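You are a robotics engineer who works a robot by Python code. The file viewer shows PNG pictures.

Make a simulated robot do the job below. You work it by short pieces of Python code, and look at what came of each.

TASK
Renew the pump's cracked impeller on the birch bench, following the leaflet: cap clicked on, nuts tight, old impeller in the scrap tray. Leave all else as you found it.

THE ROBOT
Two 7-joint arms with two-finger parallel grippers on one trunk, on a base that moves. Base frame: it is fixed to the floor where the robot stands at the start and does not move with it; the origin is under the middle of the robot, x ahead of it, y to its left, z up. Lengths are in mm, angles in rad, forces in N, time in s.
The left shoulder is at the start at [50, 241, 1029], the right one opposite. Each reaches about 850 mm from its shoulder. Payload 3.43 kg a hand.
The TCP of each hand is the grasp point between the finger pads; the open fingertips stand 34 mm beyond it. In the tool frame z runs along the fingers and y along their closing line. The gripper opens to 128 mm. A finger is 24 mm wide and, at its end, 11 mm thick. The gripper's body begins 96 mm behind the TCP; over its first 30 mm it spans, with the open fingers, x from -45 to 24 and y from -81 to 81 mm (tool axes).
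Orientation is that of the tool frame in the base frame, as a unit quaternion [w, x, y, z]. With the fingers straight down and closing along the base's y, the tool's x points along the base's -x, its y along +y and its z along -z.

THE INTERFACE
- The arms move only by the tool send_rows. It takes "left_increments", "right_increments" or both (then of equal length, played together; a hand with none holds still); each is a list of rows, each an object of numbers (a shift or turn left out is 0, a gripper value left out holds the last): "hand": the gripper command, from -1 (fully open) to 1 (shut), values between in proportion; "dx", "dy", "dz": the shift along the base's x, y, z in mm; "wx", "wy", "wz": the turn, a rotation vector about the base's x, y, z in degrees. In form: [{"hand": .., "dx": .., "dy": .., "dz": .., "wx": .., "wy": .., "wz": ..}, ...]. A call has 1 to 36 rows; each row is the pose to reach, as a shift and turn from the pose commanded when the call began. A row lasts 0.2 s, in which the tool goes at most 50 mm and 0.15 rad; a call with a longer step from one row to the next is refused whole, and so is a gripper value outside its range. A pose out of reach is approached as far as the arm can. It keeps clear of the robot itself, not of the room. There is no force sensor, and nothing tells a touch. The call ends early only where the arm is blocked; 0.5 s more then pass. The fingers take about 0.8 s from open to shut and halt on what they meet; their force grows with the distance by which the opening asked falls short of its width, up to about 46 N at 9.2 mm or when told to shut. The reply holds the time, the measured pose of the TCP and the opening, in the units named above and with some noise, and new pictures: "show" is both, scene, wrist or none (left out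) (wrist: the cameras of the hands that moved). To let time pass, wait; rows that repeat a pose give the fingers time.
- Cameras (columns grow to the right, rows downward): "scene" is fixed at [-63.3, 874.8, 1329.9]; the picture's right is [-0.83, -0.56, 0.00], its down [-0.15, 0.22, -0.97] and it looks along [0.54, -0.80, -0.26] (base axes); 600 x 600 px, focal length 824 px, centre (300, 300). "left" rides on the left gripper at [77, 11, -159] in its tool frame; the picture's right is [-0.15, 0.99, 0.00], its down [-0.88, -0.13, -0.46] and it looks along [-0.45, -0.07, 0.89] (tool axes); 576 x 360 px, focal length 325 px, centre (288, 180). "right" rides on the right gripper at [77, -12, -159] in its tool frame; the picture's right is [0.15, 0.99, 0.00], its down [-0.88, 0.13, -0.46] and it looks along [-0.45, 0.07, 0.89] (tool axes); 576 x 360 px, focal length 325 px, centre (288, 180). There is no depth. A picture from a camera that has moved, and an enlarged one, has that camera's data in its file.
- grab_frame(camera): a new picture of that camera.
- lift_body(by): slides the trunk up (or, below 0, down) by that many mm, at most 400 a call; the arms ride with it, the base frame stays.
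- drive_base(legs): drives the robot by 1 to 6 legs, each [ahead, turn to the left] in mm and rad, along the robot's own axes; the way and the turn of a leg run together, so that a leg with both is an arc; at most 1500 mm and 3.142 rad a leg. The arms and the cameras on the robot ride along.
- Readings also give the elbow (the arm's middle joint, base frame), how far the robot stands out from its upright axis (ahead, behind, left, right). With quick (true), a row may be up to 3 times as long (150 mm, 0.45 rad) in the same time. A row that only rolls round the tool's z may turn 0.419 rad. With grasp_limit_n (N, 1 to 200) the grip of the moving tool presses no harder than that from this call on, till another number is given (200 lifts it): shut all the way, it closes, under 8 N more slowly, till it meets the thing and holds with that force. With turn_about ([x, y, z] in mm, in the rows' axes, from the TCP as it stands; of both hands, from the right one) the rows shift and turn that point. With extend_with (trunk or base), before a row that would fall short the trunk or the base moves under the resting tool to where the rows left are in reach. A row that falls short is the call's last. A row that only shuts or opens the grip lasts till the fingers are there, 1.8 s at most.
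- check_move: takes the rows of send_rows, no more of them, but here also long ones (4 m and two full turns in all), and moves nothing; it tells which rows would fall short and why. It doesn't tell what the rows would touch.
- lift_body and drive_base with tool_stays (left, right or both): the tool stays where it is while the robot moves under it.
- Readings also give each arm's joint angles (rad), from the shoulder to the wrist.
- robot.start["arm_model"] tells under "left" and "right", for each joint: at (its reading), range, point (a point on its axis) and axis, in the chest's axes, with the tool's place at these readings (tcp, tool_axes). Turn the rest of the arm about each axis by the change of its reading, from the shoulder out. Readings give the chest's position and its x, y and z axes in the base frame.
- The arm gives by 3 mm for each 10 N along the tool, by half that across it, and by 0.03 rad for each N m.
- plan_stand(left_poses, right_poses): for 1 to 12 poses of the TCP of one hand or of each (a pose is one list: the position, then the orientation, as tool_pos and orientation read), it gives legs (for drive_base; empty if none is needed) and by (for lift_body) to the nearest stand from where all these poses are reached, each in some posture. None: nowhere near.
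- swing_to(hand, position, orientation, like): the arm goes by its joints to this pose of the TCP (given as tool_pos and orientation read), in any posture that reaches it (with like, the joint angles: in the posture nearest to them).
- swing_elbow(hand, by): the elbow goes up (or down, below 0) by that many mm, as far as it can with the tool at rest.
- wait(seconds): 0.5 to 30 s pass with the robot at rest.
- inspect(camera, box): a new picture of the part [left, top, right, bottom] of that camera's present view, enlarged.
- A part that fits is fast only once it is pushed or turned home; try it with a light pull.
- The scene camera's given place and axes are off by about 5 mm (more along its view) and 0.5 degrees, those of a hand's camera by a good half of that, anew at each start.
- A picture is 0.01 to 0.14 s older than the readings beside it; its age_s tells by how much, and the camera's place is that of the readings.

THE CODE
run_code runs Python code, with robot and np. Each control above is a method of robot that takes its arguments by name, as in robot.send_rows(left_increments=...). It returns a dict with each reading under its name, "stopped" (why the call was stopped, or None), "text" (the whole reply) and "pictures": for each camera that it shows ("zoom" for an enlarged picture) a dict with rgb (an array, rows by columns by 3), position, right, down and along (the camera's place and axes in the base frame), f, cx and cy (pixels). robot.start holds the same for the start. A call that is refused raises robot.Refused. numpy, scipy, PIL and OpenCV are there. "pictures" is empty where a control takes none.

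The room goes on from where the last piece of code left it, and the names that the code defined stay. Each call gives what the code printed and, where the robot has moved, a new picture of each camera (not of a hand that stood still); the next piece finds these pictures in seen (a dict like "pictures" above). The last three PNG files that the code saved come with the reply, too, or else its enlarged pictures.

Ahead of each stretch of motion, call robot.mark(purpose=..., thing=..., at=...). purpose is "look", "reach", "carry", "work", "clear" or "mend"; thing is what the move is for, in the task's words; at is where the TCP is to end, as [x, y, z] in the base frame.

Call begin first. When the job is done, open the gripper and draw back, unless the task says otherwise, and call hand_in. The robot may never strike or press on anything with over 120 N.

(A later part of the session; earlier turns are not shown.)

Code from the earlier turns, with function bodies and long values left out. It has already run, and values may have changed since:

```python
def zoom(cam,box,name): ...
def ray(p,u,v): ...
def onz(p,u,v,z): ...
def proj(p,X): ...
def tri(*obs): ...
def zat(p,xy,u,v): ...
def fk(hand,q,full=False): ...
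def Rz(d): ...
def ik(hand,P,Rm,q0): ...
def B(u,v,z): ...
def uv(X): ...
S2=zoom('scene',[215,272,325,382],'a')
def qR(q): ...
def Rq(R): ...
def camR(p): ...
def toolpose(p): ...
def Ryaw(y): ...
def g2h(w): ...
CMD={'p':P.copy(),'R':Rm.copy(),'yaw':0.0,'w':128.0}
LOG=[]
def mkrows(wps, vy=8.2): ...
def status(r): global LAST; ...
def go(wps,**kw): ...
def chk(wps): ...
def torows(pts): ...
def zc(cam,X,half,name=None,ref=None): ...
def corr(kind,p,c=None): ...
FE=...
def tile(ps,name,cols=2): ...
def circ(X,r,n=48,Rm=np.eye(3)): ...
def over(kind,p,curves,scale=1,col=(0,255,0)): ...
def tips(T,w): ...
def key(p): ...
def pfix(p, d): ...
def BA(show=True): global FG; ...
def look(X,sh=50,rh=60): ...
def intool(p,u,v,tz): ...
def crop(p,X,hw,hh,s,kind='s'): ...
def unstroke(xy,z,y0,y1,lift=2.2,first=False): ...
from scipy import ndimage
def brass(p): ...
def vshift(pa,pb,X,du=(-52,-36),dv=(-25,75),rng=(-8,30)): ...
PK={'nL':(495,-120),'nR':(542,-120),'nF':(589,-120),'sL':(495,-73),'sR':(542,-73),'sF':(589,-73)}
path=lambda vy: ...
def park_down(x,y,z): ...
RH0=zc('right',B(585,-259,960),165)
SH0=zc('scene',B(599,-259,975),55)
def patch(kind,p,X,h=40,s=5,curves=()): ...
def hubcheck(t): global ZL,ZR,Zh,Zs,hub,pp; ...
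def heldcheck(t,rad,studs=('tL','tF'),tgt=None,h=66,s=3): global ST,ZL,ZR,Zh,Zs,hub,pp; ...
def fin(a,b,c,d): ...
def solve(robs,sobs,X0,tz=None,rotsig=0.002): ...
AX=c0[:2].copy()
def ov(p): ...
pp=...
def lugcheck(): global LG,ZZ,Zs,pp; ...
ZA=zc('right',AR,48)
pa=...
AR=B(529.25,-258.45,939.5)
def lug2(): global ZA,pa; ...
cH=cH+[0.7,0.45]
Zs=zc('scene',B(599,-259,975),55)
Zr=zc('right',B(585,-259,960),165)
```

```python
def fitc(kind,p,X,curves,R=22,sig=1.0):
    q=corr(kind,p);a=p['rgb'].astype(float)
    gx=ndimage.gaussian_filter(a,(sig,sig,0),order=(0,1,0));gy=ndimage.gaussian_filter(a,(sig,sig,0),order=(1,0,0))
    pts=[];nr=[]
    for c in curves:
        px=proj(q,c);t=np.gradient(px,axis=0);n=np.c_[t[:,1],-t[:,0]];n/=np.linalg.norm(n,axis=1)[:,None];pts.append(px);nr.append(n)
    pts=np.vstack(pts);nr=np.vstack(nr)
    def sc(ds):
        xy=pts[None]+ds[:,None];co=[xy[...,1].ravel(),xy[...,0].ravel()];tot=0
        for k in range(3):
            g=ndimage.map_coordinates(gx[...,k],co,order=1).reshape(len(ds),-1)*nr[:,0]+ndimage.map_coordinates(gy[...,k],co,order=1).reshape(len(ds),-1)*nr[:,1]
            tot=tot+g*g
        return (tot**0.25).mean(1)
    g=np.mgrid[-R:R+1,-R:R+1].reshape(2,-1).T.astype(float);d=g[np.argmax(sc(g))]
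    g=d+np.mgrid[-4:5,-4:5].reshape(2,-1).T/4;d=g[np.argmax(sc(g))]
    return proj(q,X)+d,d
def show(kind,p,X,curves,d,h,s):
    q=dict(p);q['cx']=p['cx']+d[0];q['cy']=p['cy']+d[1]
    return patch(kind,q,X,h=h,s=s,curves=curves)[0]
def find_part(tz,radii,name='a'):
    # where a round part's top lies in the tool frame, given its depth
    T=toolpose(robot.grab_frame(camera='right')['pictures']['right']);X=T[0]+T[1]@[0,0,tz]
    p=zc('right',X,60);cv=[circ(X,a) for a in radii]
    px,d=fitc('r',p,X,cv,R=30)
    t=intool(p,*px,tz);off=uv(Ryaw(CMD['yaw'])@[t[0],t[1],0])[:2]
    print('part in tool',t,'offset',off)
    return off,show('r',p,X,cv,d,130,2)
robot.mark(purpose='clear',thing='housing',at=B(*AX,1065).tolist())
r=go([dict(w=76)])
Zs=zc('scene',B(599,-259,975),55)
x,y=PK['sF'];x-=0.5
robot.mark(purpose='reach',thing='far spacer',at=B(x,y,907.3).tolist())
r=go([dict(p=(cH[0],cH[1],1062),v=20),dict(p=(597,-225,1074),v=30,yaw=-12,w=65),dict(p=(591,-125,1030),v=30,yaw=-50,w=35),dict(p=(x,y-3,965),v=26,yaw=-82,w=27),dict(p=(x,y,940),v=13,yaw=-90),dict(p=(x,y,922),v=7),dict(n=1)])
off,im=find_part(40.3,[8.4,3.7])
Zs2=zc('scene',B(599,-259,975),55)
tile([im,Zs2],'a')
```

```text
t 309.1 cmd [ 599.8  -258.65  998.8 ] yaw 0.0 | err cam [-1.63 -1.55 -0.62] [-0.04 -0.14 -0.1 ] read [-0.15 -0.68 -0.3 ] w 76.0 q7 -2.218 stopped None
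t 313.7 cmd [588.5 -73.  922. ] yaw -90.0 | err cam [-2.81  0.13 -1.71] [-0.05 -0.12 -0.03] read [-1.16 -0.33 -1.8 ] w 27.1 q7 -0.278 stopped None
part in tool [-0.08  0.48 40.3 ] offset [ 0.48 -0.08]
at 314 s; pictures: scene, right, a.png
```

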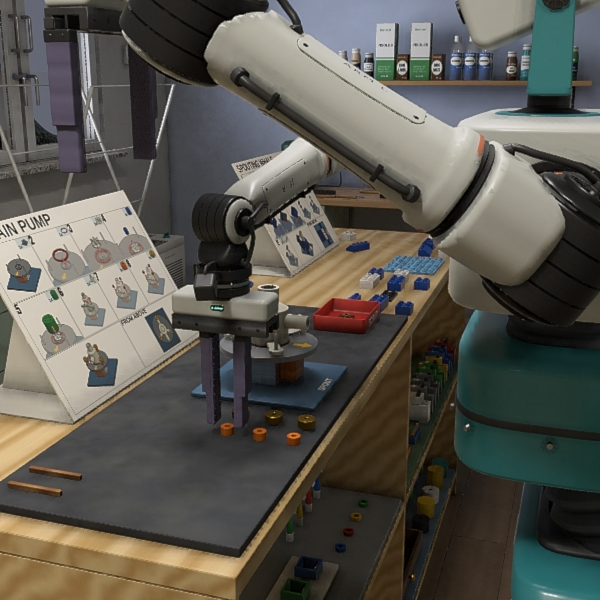

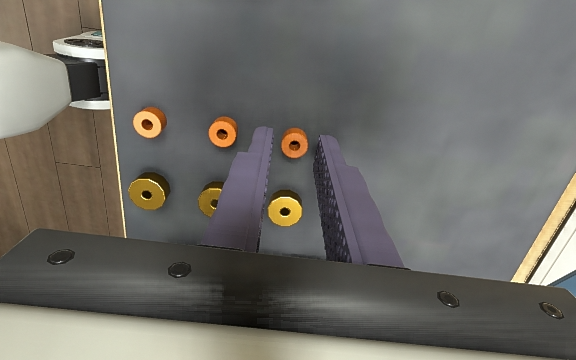

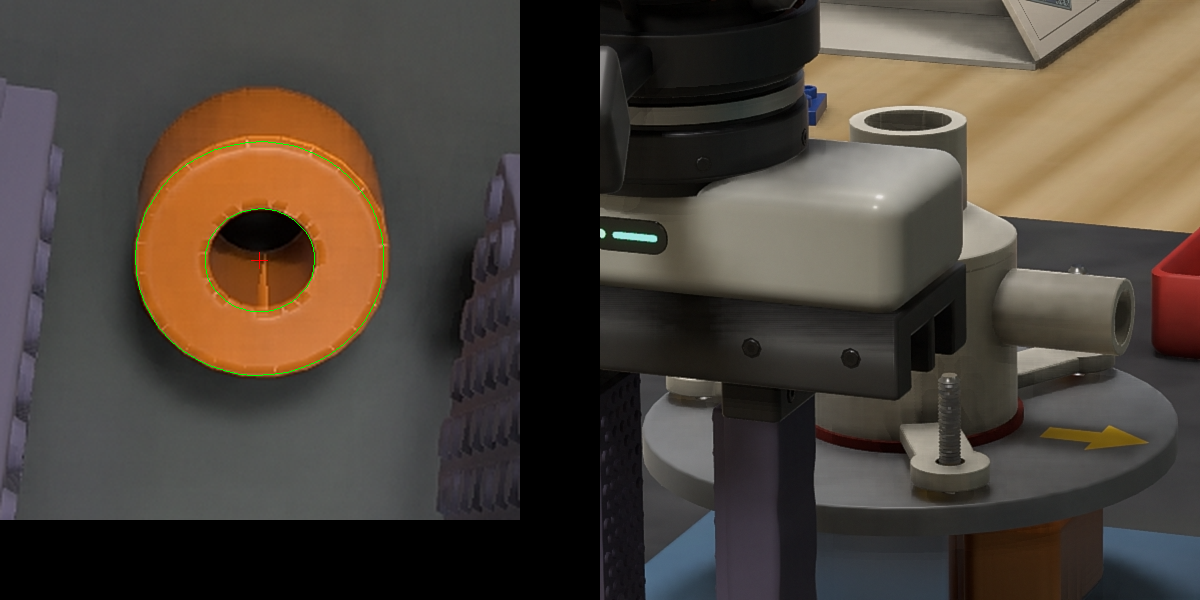

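```python
def align(stud,others,tz,rw,rs,name='a',scene=True):
    S=uv(FE[stud]);robs=[];ims=[]
    T=toolpose(robot.grab_frame(camera='right')['pictures']['right']);X=T[0]+T[1]@[0,0,tz]
    for n in others:
        p=zc('right',FE[n],48);cv=[circ(FE[n],2.0)];px,d=fitc('r',p,FE[n],cv,R=34,sig=1.5)
        robs.append((p,FE[n],*px));ims.append(show('r',p,FE[n],cv,d,50,4))
    p=zc('right',X,60);cv=[circ(X,a) for a in rw];px,d=fitc('r',p,X,cv,R=26);robs.append((p,None,*px));ims.append(show('r',p,X,cv,d,100,2))
    ps=zc('scene',FE[stud],50);cv=[circ(X,a) for a in rs];pxs,d=fitc('s',ps,X,cv,R=12,sig=0.8)
    q=dict(ps);q['cx']=ps['cx']+d[0];q['cy']=ps['cy']+d[1]
    ims.append(patch('s',q,X,h=50,s=4,curves=cv)[0])
    ims.append(patch('s',ps,FE[stud]+[0,0,6],h=100,s=2,curves=[[FE[stud]-[0,0,20],FE[stud]+[0,0,30]]])[0])
    Xw,P=solve(robs,[(ps,*pxs)] if scene else [],X,tz=tz)
    tile(ims,name,3);need=S[:2]-Xw[:2];print('need',need,'top z',Xw[2])
    return need,Xw
c=np.array([x,y])+0.7*off
r=go([dict(p=(c[0],c[1],912),v=5),dict(p=(c[0],c[1],907.8),v=2.5),dict(n=1),dict(w=0)],grasp_limit_n=20)
cF=uv(FE['tF'])[:2]+[0.5,0]
robot.mark(purpose='carry',thing='far spacer',at=B(*cF,983.5).tolist())
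r=go([dict(p=(c[0],c[1],935),v=14),dict(p=(605,-95,990),v=32),dict(p=(652,-180,1026),v=36),dict(p=(661,-243,1026),v=26),dict(p=(cF[0],cF[1],1020),v=9),dict(p=(cF[0],cF[1],1010.5),v=3.5),dict(n=2)])
need,Xw=align('tF',['tL'],25.3,[8.4,3.7],[8.3,3.7])
```

```text
t 316.2 cmd [588.83 -73.06 907.8 ] yaw -90.0 | err cam [-1.33 -0.92 -0.11] [-0.12 -0.14 -0.01] read [-0.38 -1.12  1.9 ] w 16.1 q7 -0.279 stopped None
t 319.7 cmd [ 661.16 -258.69 1010.5 ] yaw -90.0 | err cam [-0.14 -0.82  1.04] [-0.13  0.17 -0.05] read [ 0.42 -0.51 -0.6 ] w 16.1 q7 -0.815 stopped None
tool [ 662.16 -259.5  1010.4 ] vs cmd [ 1.   -0.81 -0.1 ] point [ 661.96 -258.29  984.99] in tool [ 1.28 -0.14 25.41] res [ 0.3 -0.  -0.1  0.  -0.1 -0.1  0.2]
need [-1.3 -0.4] top z 984.991438284436
at 320 s; pictures: scene, right, a.png
```

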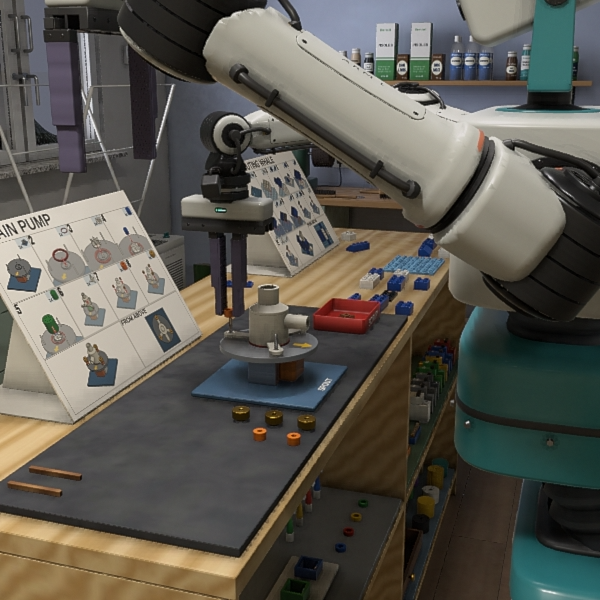

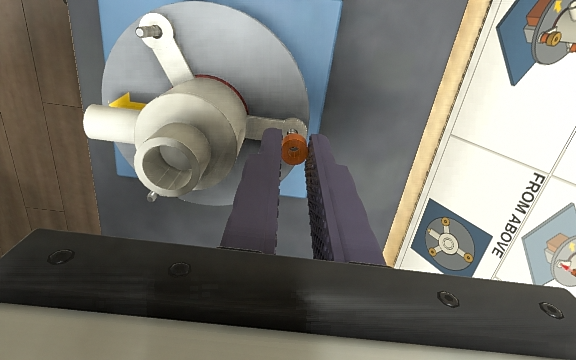

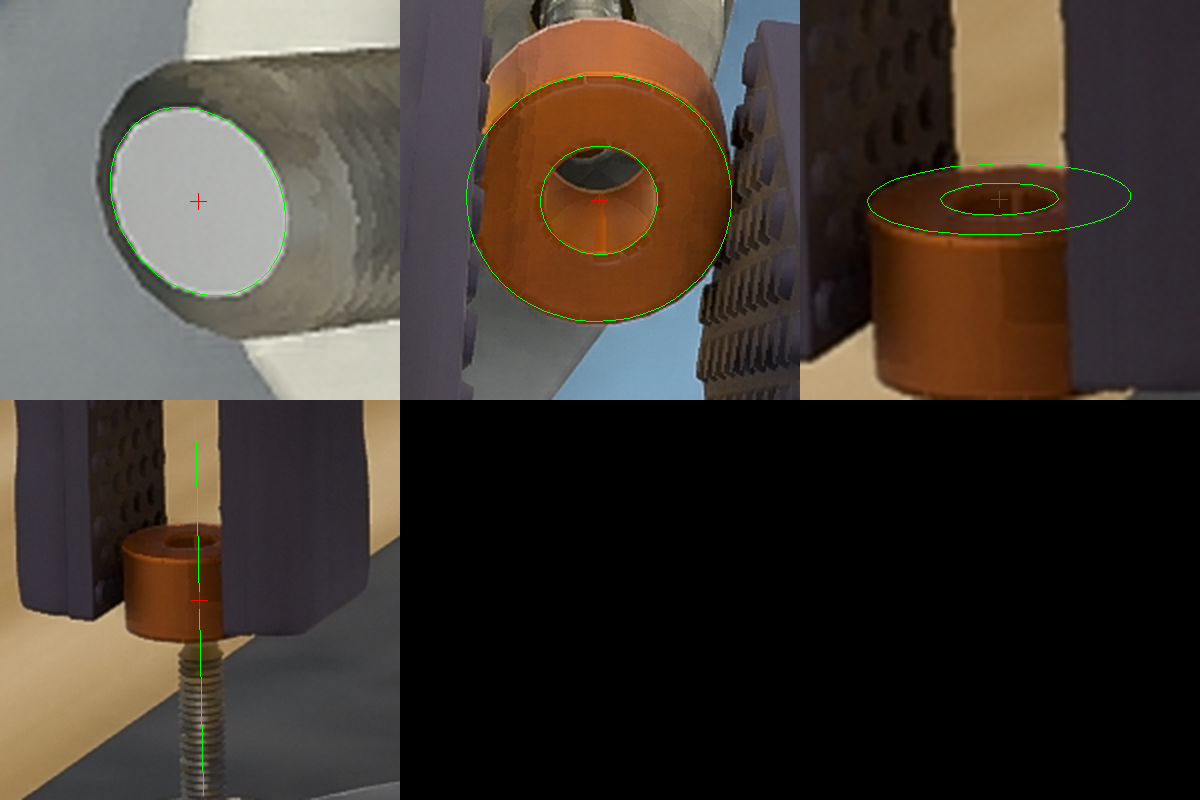

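```python
def zerr(): return (LOG[-1][0][2]+LOG[-1][2][2])/2-CMD['p'][2]
def put_spacer(c,need,Xw):
    z0=uv(CMD['p'])[2];c=c+0.8*need;zs=z0-(Xw[2]-958.4)
    go([dict(p=(c[0],c[1],z0-1),n=2),dict(p=(c[0],c[1],z0-8.5),v=1.5)])
    assert zerr()<2.6,'blocked'
    go([dict(p=(c[0],c[1],zs+3),v=4),dict(p=(c[0],c[1],zs),v=1.5),dict(n=1)])
    return c
c=put_spacer(cF,need,Xw)
robot.mark(purpose='clear',thing='far spacer',at=B(*c,1018).tolist())
r=go([dict(w=27)])
Za=zc('scene',FE['tF']-[0,0,15],50)
x,y=PK['sR']
robot.mark(purpose='reach',thing='right spacer',at=B(x,y,907.8).tolist())
r=go([dict(p=(c[0],c[1],1016),v=14),dict(p=(660,-228,1024),v=32),dict(p=(625,-150,1010),v=40),dict(p=(555,-82,965),v=36),dict(p=(x,y,940),v=16),dict(p=(x,y,922),v=7),dict(n=1)])
off,im=find_part(40.0,[8.4,3.7])
tile([im,Za],'a')
```

```text
t 321.4 cmd [ 660.13 -259.01 1002.  ] yaw -90.0 | err cam [-1.22  0.18 -0.24] [-0.06  0.13  0.03] read [ 0.06 -0.72 -0.4 ] w 16.1 q7 -0.808 stopped None
t 322.8 cmd [ 660.13 -259.01  983.91] yaw -90.0 | err cam [ 0.03 -0.14  0.6 ] [-0.22 -0.1   0.01] read [-0.71  0.23 -0.21] w 16.1 q7 -0.803 stopped None
t 323.6 cmd [ 660.13 -259.01  983.91] yaw -90.0 | err cam [-2.09  1.64 -1.06] [-0.24 -0.07  0.03] read [-1.06  0.12 -0.71] w 27.1 q7 -0.799 stopped None
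t 327.1 cmd [542. -73. 922.] yaw -90.0 | err cam [-0.74  0.34 -0.85] [ 0.02  0.08 -0.02] read [-0.95  1.5   0.2 ] w 27.1 q7 -0.127 stopped None
part in tool [ 0.98  0.92 40.  ] offset [0.92 0.98]
at 327 s; pictures: scene, right, a.png
```

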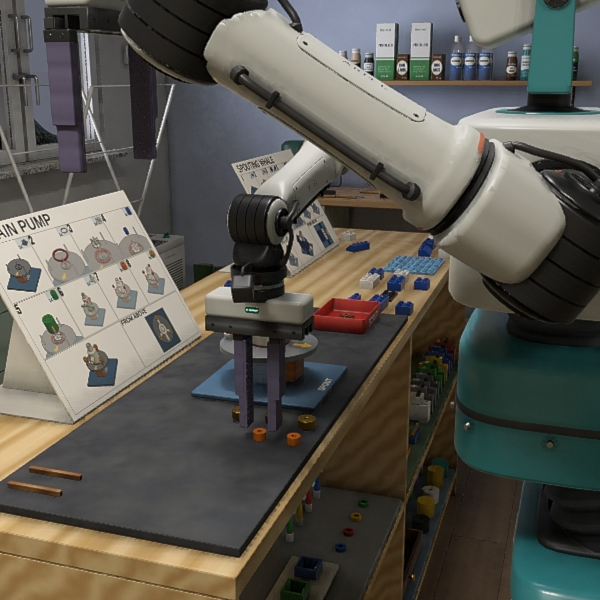

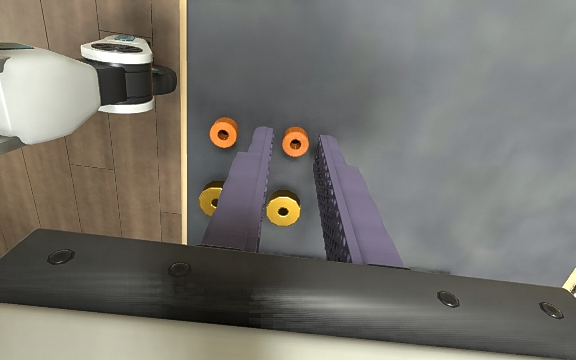

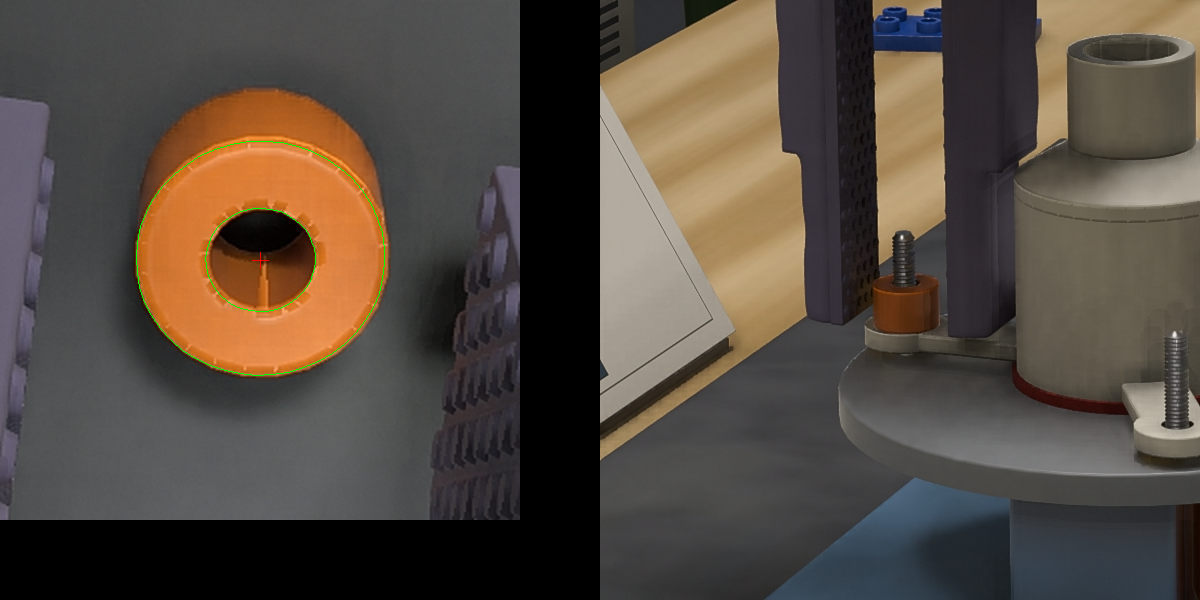

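```python
c=np.array([x,y])+0.8*off
r=go([dict(p=(c[0],c[1],912),v=5),dict(p=(c[0],c[1],907.8),v=2.5),dict(n=1),dict(w=0)])
cR=uv(FE['tR'])[:2]+[0.8,-0.5]
robot.mark(purpose='carry',thing='right spacer',at=B(*cR,983.8).tolist())
r=go([dict(p=(c[0],c[1],935),v=14),dict(p=(535,-100,995),v=34),dict(p=(520,-190,1040),v=38),dict(p=(525,-275,1044),v=34),dict(p=(556,-310,1035),v=25),dict(p=(cR[0],cR[1],1022),v=10),dict(p=(cR[0],cR[1],1010.8),v=3.5),dict(n=2)])
need,Xw=align('tR',['tF'],25.3,[8.4,3.7],[8.3,3.7])
```

```text
t 329.9 cmd [542.73 -72.21 907.8 ] yaw -90.0 | err cam [-0.68 -0.88 -1.11] [-0.01  0.11  0.01] read [-0.67 -0.83  0.3 ] w 16.0 q7 -0.127 stopped None
t 334.0 cmd [ 568.44 -312.84 1010.8 ] yaw -90.0 | err cam [-1.27  1.11 -0.04] [ 0.01  0.09 -0.08] read [-0.68 -1.12 -0.2 ] w 16.0 q7 -0.735 stopped None
tool [ 567.45 -312.87 1010.28] vs cmd [-0.99 -0.03 -0.52] point [ 567.47 -311.55  985.86] in tool [ 1.35  0.1  24.42] res [-1.6 -0.1  1.2 -0.1  1.3  0.6 -1.8]
need [ 0.17 -0.79] top z 985.8591690374329
at 334 s; pictures: scene, right, a.png
```

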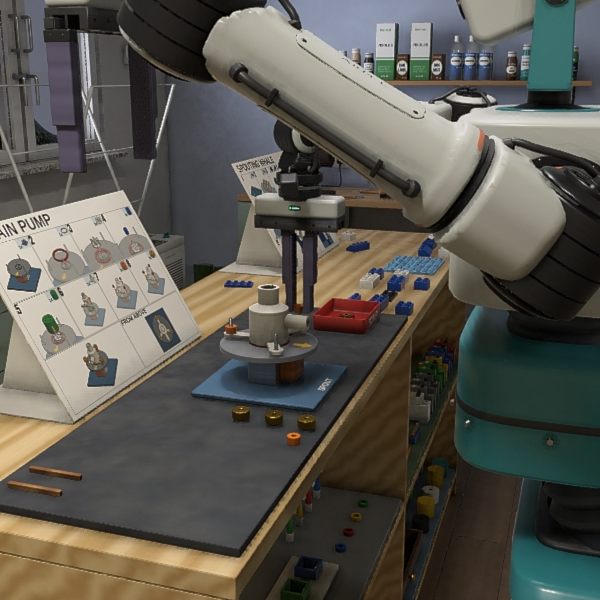

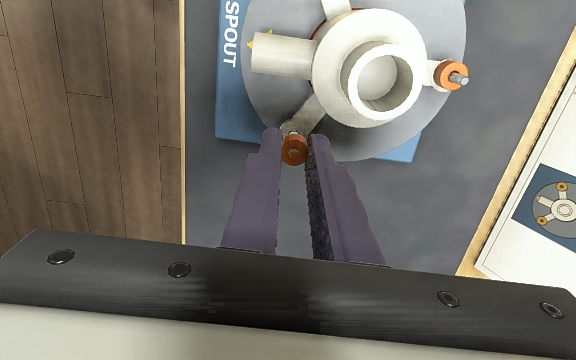

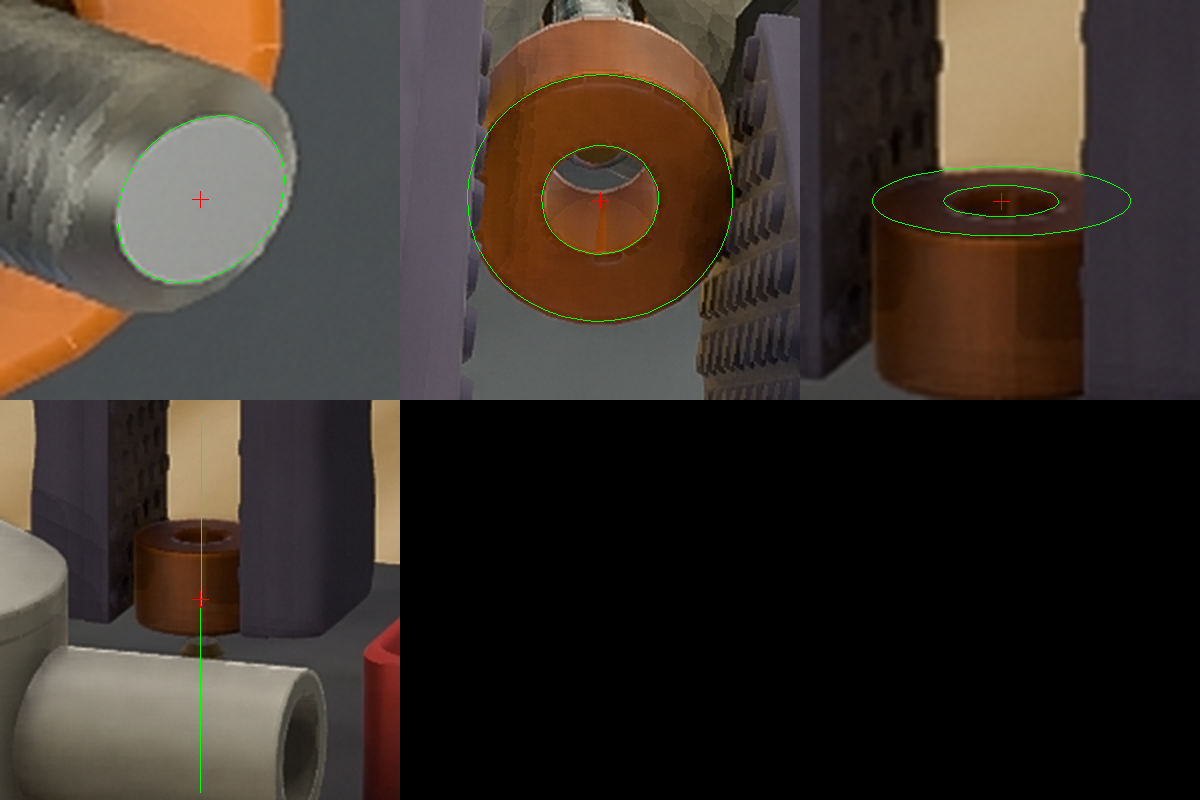

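```python
c=put_spacer(cR,need,Xw)
robot.mark(purpose='clear',thing='right spacer',at=B(*c,1018).tolist())
r=go([dict(w=27)])
Za=zc('right',FE['tR']-[0,0,15],60)
x,y=PK['sL']
robot.mark(purpose='reach',thing='left spacer',at=B(x,y,907.8).tolist())
r=go([dict(p=(c[0],c[1],1018),v=14),dict(p=(545,-305,1040),v=32),dict(p=(518,-250,1042),v=36),dict(p=(500,-140,1005),v=40),dict(p=(x,y-5,960),v=34),dict(p=(x,y,940),v=14),dict(p=(x,y,922),v=7),dict(n=1)])
off,im=find_part(40.0,[8.4,3.7])
tile([im,Za],'a')
```

```text
t 335.9 cmd [ 568.57 -313.48 1002.3 ] yaw -90.0 | err cam [-1.02  0.99 -0.8 ] [ 0.06  0.08 -0.  ] read [-0.54 -1.7  -1.4 ] w 16.0 q7 -0.74 stopped None
t 337.4 cmd [ 568.57 -313.48  983.34] yaw -90.0 | err cam [-1.24 -0.19  0.04] [-0.    0.09 -0.02] read [-1.43  0.63 -0.84] w 16.0 q7 -0.731 stopped None
t 338.2 cmd [ 568.57 -313.48  983.34] yaw -90.0 | err cam [-1.37 -0.17 -0.05] [-0.01  0.1  -0.02] read [-1.53  0.66 -0.94] w 26.8 q7 -0.731 stopped None
t 342.3 cmd [495. -73. 922.] yaw -90.0 | err cam [-0.25 -0.32  1.15] [-0.03 -0.03 -0.16] read [-1.49 -0.68  0.3 ] w 26.8 q7 0.031 stopped None
part in tool [ 1.66  1.77 40.  ] offset [1.77 1.66]
at 342 s; pictures: scene, right, a.png
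```

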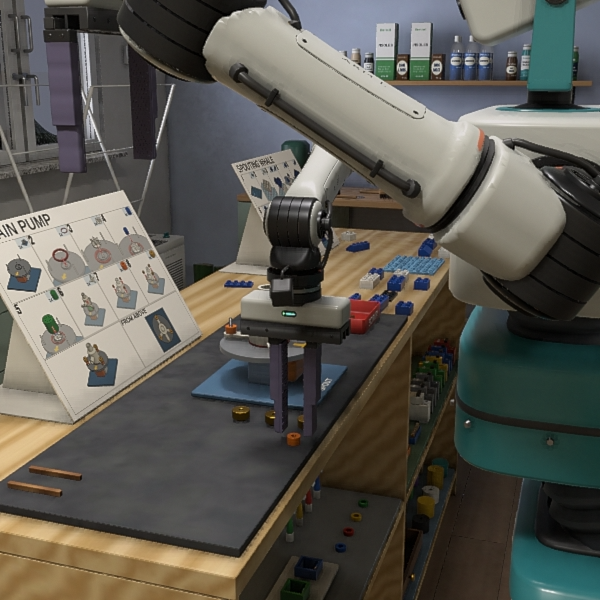

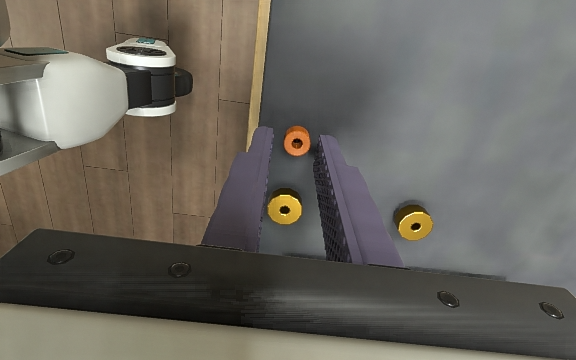

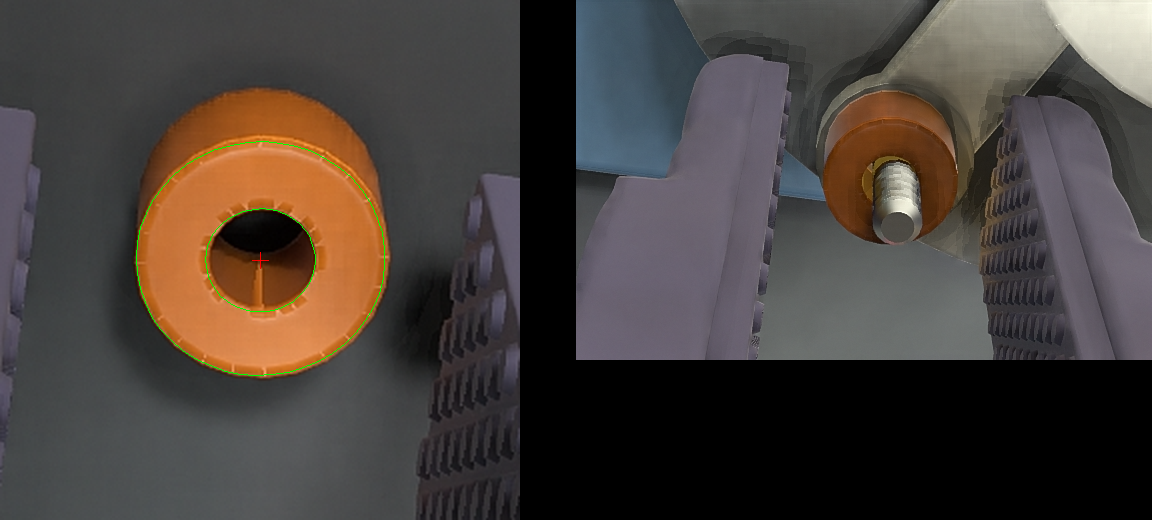

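```python
c=np.array([x,y])+0.8*off
r=go([dict(p=(c[0],c[1],912),v=5),dict(p=(c[0],c[1],907.8),v=2.5),dict(n=1),dict(w=0)])
cL=uv(FE['tL'])[:2]+[0.5,-0.6]
robot.mark(purpose='carry',thing='left spacer',at=B(*cL,983.8).tolist())
r=go([dict(p=(c[0],c[1],935),v=14),dict(p=(505,-92,990),v=32),dict(p=(545,-165,1026),v=34),dict(p=(564,-199,1026),v=20),dict(p=(cL[0],cL[1],1020),v=6),dict(p=(cL[0],cL[1],1010.6),v=3.5),dict(n=2)])
need,Xw=align('tL',['tF'],25.0,[8.4,3.7],[8.3,3.7])
```

```text
t 344.7 cmd [496.41 -71.67 907.8 ] yaw -90.0 | err cam [-0.74  0.59  0.33] [-0.03  0.06 -0.06] read [ 0.74 -0.56  1.1 ] w 16.0 q7 0.031 stopped None
t 348.0 cmd [ 568.19 -205.55 1010.6 ] yaw -90.0 | err cam [-0.66  0.81 -0.23] [-0.07  0.14 -0.07] read [-0.04 -0.01  0.  ] w 16.0 q7 -0.464 stopped None
tool [ 568.31 -204.57 1010.63] vs cmd [0.12 0.98 0.03] point [ 568.19 -203.94  986.12] in tool [ 0.65 -0.05 24.52] res [-1.  -0.1  0.8 -0.1  0.7  0.3 -1. ]
need [-0.5  -1.01] top z 986.1168926285475
at 348 s; pictures: scene, right, a.png
```

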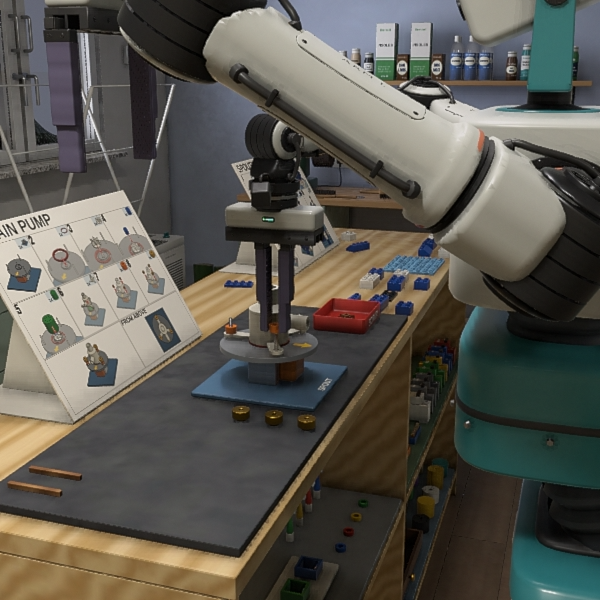

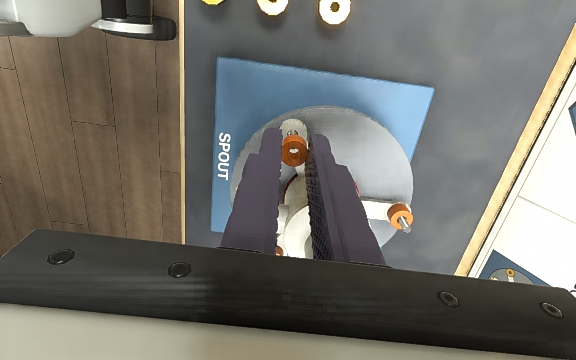

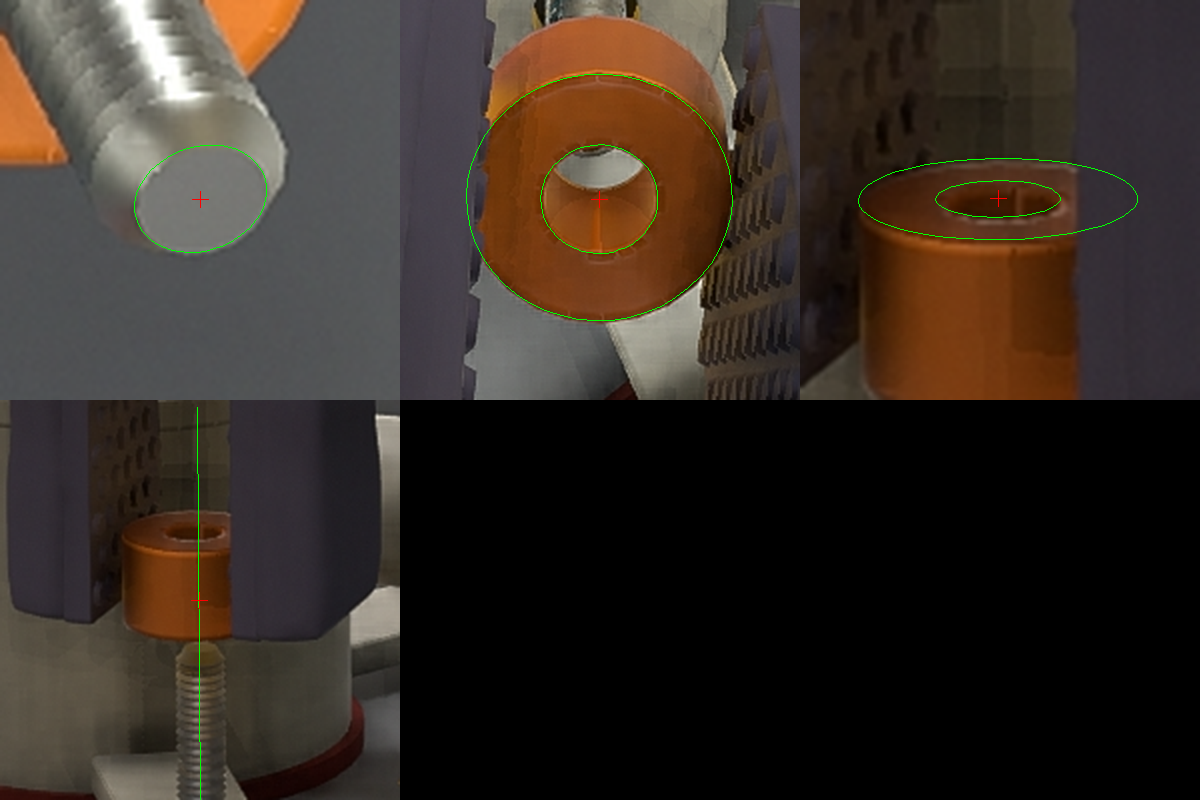

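```python
c=put_spacer(cL,need,Xw)
robot.mark(purpose='clear',thing='left spacer',at=B(*c,1018).tolist())
r=go([dict(w=27)])
Za=zc('scene',B(599,-259,965),55)
x,y=uv(FE['knF'])[:2]
robot.mark(purpose='reach',thing='far nut',at=B(x,y,910.5).tolist())
r=go([dict(p=(c[0],c[1],1015),v=14),dict(p=(573,-180,1020),v=28,w=32),dict(p=(586,-130,985),v=30,yaw=-85),dict(p=(x,y,945),v=20,yaw=-82),dict(p=(x,y,926),v=7),dict(n=1)])
off,im=find_part(39.5,[12.1,3.4])
tile([im,Za],'a')
```

```text
t 349.8 cmd [ 567.79 -206.36 1002.1 ] yaw -90.0 | err cam [-0.88 -0.02  0.68] [ 0.01 -0.01 -0.04] read [-0.07 -0.33 -0.2 ] w 16.0 q7 -0.463 stopped None
t 351.5 cmd [ 567.79 -206.36  982.88] yaw -90.0 | err cam [0.05 1.26 0.16] [-0.04  0.07 -0.03] read [-0.41 -0.44  0.42] w 16.0 q7 -0.456 stopped None
t 352.3 cmd [ 567.79 -206.36  982.88] yaw -90.0 | err cam [ 0.12  1.38 -0.48] [-0.09  0.1  -0.05] read [-0.25  0.86 -1.48] w 27.0 q7 -0.457 stopped None
t 355.3 cmd [ 588.72 -120.07  926.  ] yaw -82.0 | err cam [-0.51 -0.8  -1.34] [-0.15  0.11 -0.27] read [-0.89 -1.99 -2.6 ] w 32.0 q7 -0.476 stopped None
part in tool [-0.14  0.33 39.5 ] offset [ 0.35 -0.09]
at 355 s; pictures: scene, right, a.png
```

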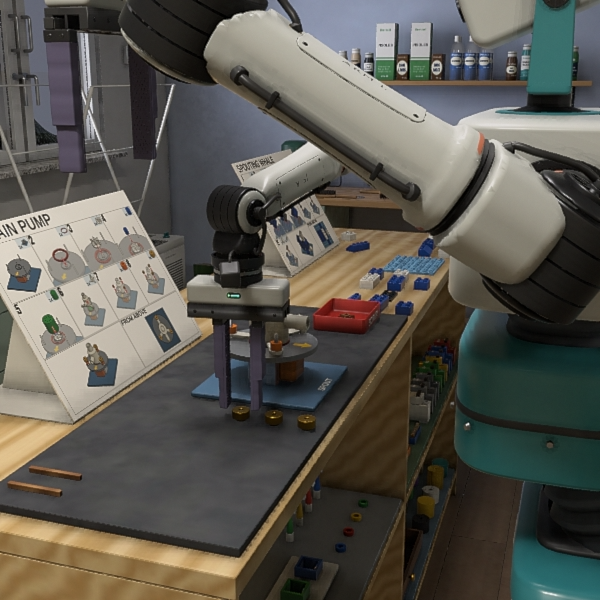

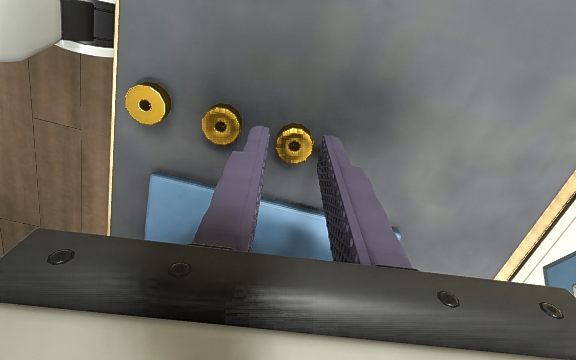

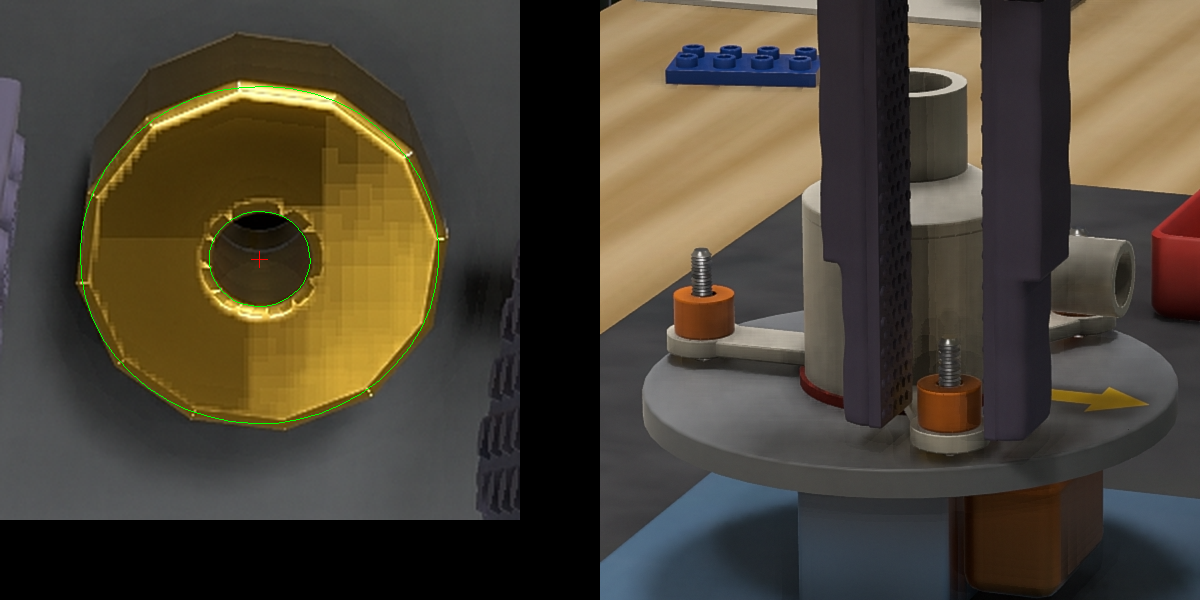

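```python
c=np.array([x,y])+0.8*off+[0,0.6]
r=go([dict(p=(c[0],c[1],915),v=5.5),dict(p=(c[0],c[1],910.7),v=2.5),dict(n=1),dict(w=0)],grasp_limit_n=200)
cF=uv(FE['tF'])[:2]+[-0.2,0]
robot.mark(purpose='carry',thing='far nut',at=B(*cF,1001).tolist())
r=go([dict(p=(c[0],c[1],938),v=14),dict(p=(603,-125,992),v=30),dict(p=(652,-185,1030),v=34),dict(p=(661,-243,1030),v=26),dict(p=(cF[0],cF[1],1024),v=9),dict(p=(cF[0],cF[1],1014.3),v=3.5),dict(n=2)])
need,Xw=align('tF',['tL'],23.8,[12.1,3.4],[12.0,3.4])
```

```text
t 357.2 cmd [ 589.   -119.54  910.7 ] yaw -82.0 | err cam [-0.38  1.21 -1.75] [-0.13  0.06  0.22] read [-1.3  -0.09 -1.7 ] w 22.1 q7 -0.48 stopped None
t 360.9 cmd [ 660.46 -258.69 1014.3 ] yaw -82.0 | err cam [-0.33 -0.5  -0.45] [-0.21  0.06  0.25] read [ 0.52  0.29 -0.4 ] w 22.1 q7 -0.956 stopped None
tool [ 661.07 -259.05 1013.81] vs cmd [ 0.6  -0.36 -0.49] point [ 661.05 -260.22  990.28] in tool [-1.07 -0.17 23.54] res [ 0.7 -0.2 -0.4  0.1 -0.4  0.2 -0.5]
need [-0.38  1.53] top z 990.2796759936082
at 361 s; pictures: scene, right, a.png
```

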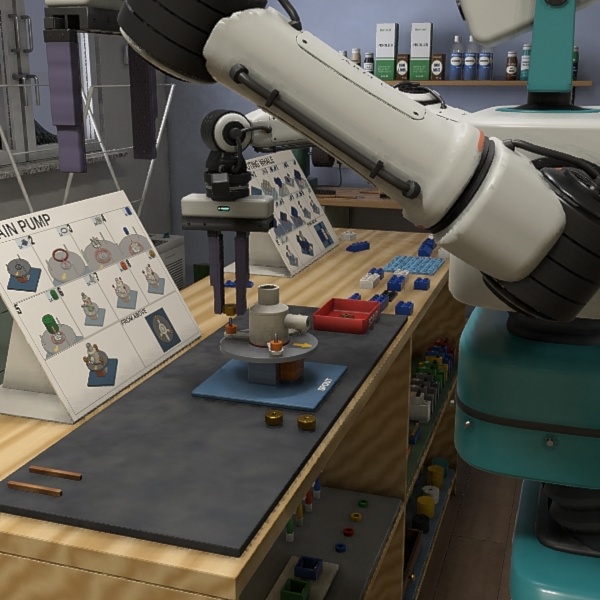

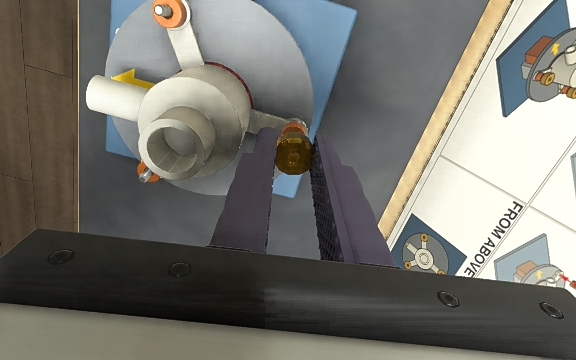

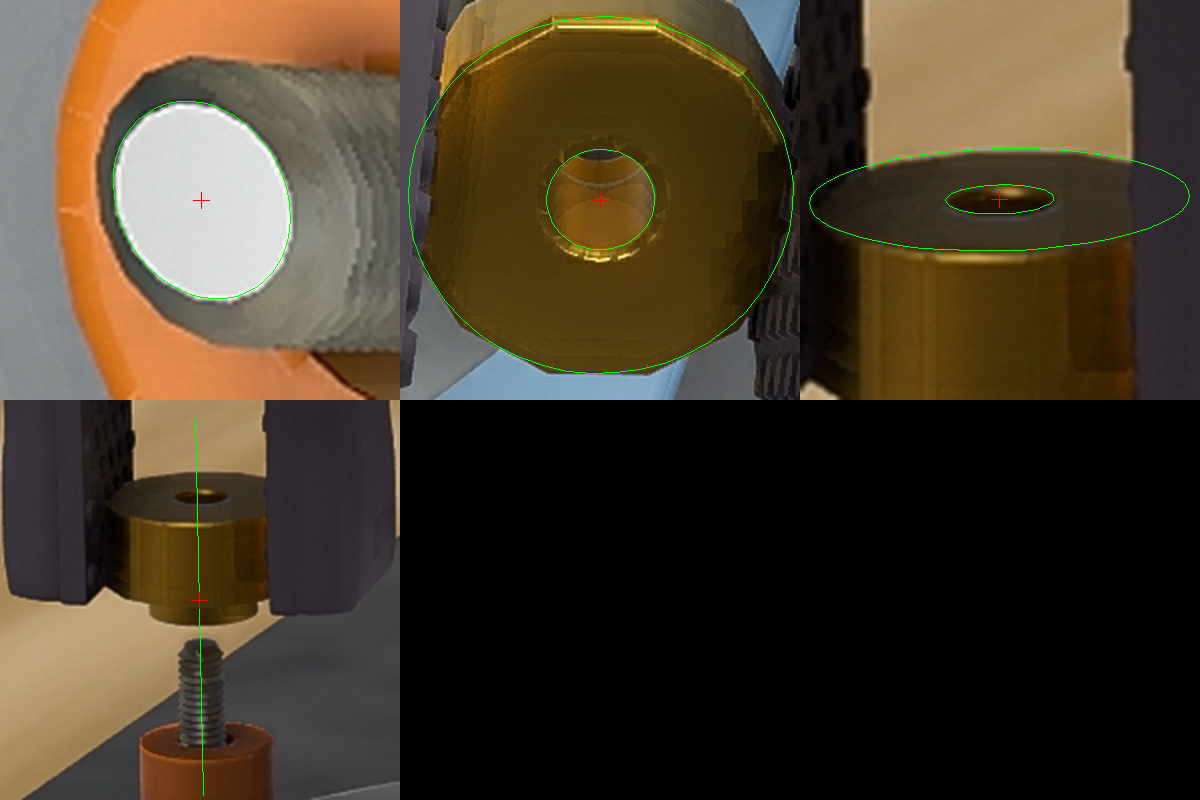

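```python
def put_nut(c,need,Xw):
    z0=uv(CMD['p'])[2];c=c+0.9*need;zs=z0-(Xw[2]-977.4)
    go([dict(p=(c[0],c[1],z0-0.8),n=2),dict(p=(c[0],c[1],z0-7.5),v=1.4)])
    assert zerr()<2.4,'blocked'
    go([dict(p=(c[0],c[1],zs-1.5),v=1.6),dict(n=1)])
    return c,zs
c,zs=put_nut(cF,need,Xw)
def nutz(n,z0,h=70):
    S=uv(FE[n]);X=B(S[0],S[1],z0);ps=zc('scene',FE[n],50);cv=[circ(X,12.0),circ(X,3.4)]
    px,d=fitc('s',ps,X,cv,R=10,sig=0.8);z=zat(corr('s',ps),X[:2],*px)[2]
    q=dict(ps);q['cx']=ps['cx']+d[0];q['cy']=ps['cy']+d[1]
    return z,patch('s',q,X-[0,0,10],h=100,s=2,curves=cv)[0]
z,im=nutz('tF',977.4);print(z,zs)
tile([im,zc('right',FE['tF'],60)],'a')
```

```text
t 362.5 cmd [ 660.12 -257.32 1006.8 ] yaw -82.0 | err cam [-0.24 -0.4   0.52] [-0.28 -0.13  0.22] read [ 0.11  0.28 -0.6 ] w 22.1 q7 -0.944 stopped None
t 363.8 cmd [ 660.12 -257.32  999.92] yaw -82.0 | err cam [-0.07 -0.29  1.18] [-0.14 -0.06  0.25] read [-0.11 -0.49  0.48] w 22.1 q7 -0.948 stopped None
977.3679198832483 1001.4203240063918
at 364 s; pictures: scene, right, a.png
```

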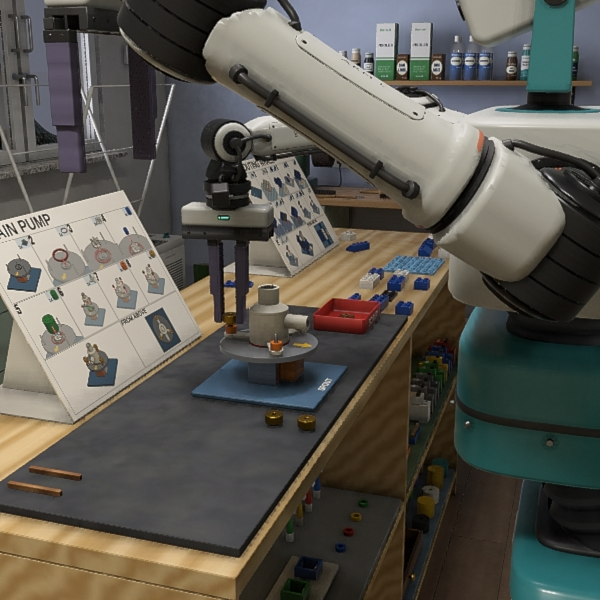

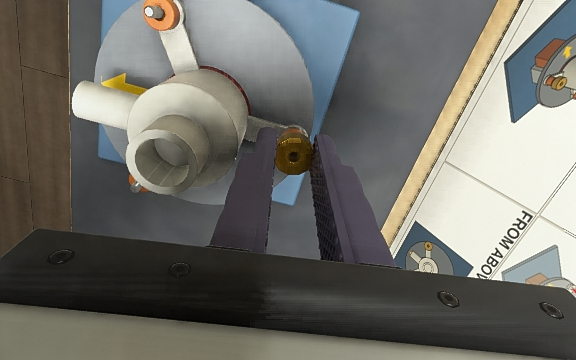

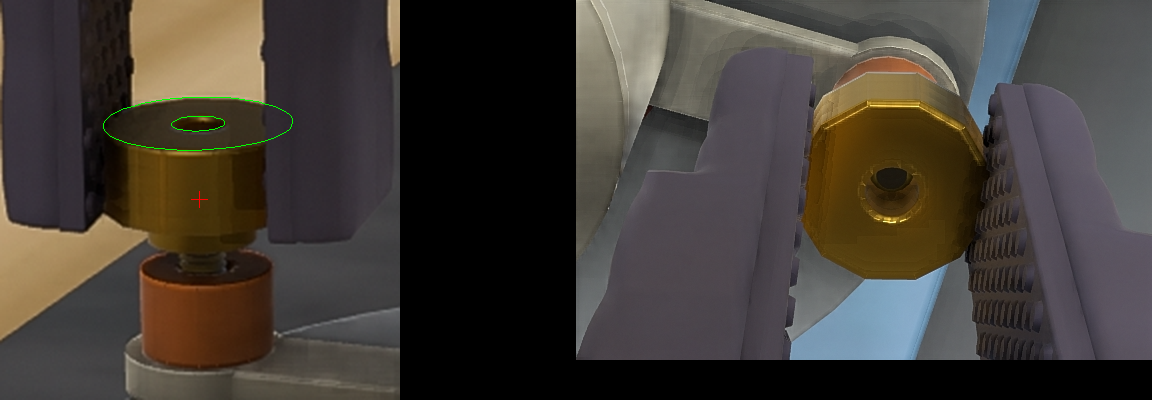

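```python
robot.mark(purpose='work',thing='far nut',at=B(660.5,-258.9,997).tolist())
aF=np.array([660.5,-258.9])
r=go([dict(p=(aF[0]+0.3,aF[1]-0.9,999.0),yaw=-292,vy=23.5),dict(n=1)])
z1,im1=nutz('tF',976.8);print(z1)
def instroke(a,ztop,y0,y1,w=0,press=0.6):
    z=ztop+24.0
    return go([dict(w=30.5),dict(p=(a[0],a[1],z),yaw=y0,vy=23.9),dict(w=w),dict(p=(a[0],a[1],z-abs(y1-y0)/360-press),yaw=y1,vy=23.9),dict(n=1)])
r=instroke(aF,z1,32,-298)
z2,im2=nutz('tF',z1-0.9);print(z2)
tile([im,im1,im2],'a',3)
```

```text
t 366.0 cmd [ 660.8 -259.8  999. ] yaw -292.0 | err cam [-0.6  -0.6   0.08] [ 0.02 -0.16  0.01] read [-0.63 -0.34  0.8 ] w 22.1 q7 2.683 stopped None
976.7695025044767
t 373.7 cmd [ 660.5  -258.9   999.25] yaw -298.0 | err cam [-0.51  0.84  0.75] [-0.12 -0.13 -0.33] read [-0.4  -1.12  0.25] w 22.1 q7 2.796 stopped None
975.8375179600334
at 374 s; pictures: scene, right, a.png
```

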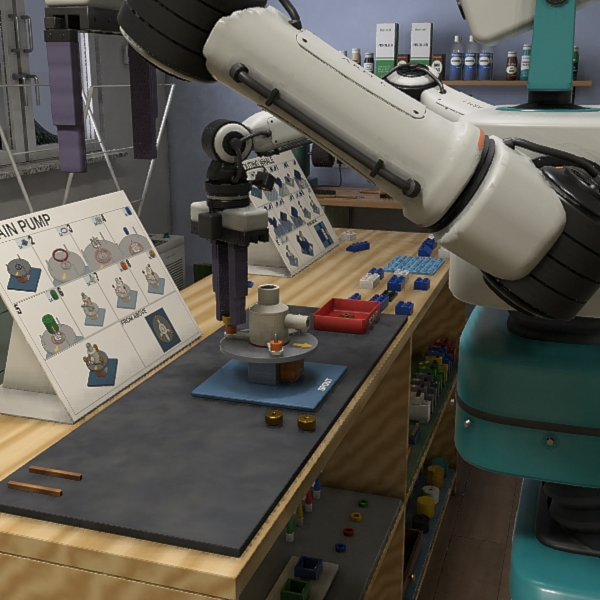

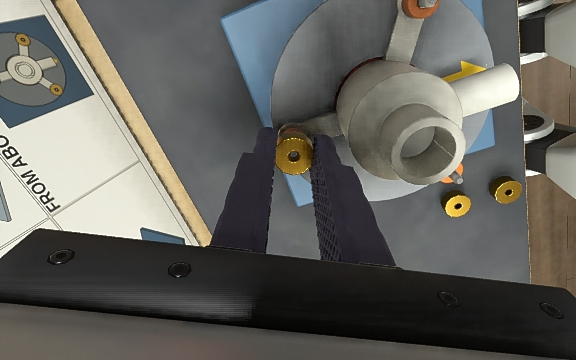

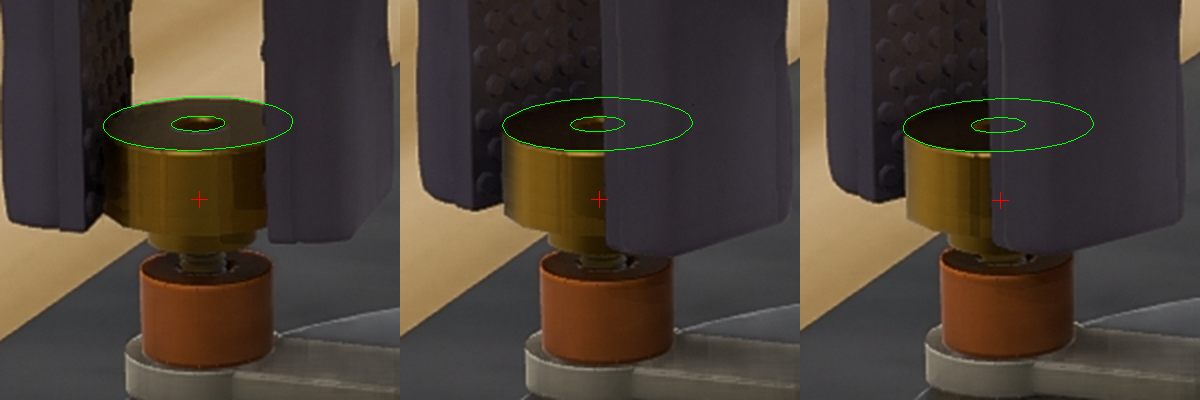

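```python
REF={}
for n in('tF','tL','tR'):
    S=uv(FE[n]);X=B(S[0],S[1],973.1);px,d=fitc('s',S2,X,[circ(X,12.0),circ(X,3.4)],R=8,sig=0.8);REF[n]=zat(corr('s',S2),X[:2],*px)[2]
print(REF)
z=z2;ims=[]
for i in range(2):
    r=instroke(aF,z,32,-298)
    z,im=nutz('tF',z-0.9);print(z);ims.append(im)
ZF=z
tile(ims,'b',3)
assert abs(z-974.0)<0.4
robot.mark(purpose='clear',thing='far nut',at=B(*aF,1020).tolist())
r=go([dict(w=31)])
x,y=uv(FE['knR'])[:2]
robot.mark(purpose='reach',thing='right front nut',at=B(x,y,910.7).tolist())
r=go([dict(p=(aF[0],aF[1],1022),v=12),dict(p=(662,-230,1034),yaw=-265),dict(p=(635,-165,1025),yaw=-205,w=33),dict(p=(565,-125,985),yaw=-140),dict(p=(x,y,950),yaw=-98),dict(p=(x,y,926),yaw=-82,v=7),dict(n=1)])
off,im=find_part(39.0,[12.1,3.4])
tile([im],'a')
```

```text
{'tF': np.float64(973.2888071000108), 'tL': np.float64(973.2702129631684), 'tR': np.float64(973.5725464352383)}
t 381.4 cmd [ 660.5  -258.9   998.32] yaw -298.0 | err cam [-1.21  0.38 -1.94] [ 0.07 -0.2  -0.19] read [ 0.35 -2.48 -0.42] w 23.5 q7 2.793 stopped None
974.9732002792014
t 388.9 cmd [ 660.5  -258.9   997.46] yaw -298.0 | err cam [-0.72 -0.82 -0.83] [-0.   -0.29 -0.19] read [-0.76 -0.91 -1.06] w 23.5 q7 2.794 stopped None
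974.041327894415
t 389.8 cmd [ 660.5  -258.9   997.46] yaw -298.0 | err cam [-0.86 -0.15 -0.06] [ 0.12 -0.1  -0.04] read [-1.13 -1.12 -0.96] w 31.3 q7 2.793 stopped None
t 396.9 cmd [ 540.35 -119.54  926.  ] yaw -82.0 | err cam [-1.06  0.97 -1.88] [0.01 0.18 0.2 ] read [-0.14 -0.61 -0.7 ] w 32.3 q7 -0.33 stopped None
part in tool [-1.77  1.11 39.  ] offset [ 1.35 -1.6 ]
at 397 s; pictures: scene, right, b.png, a.png
```

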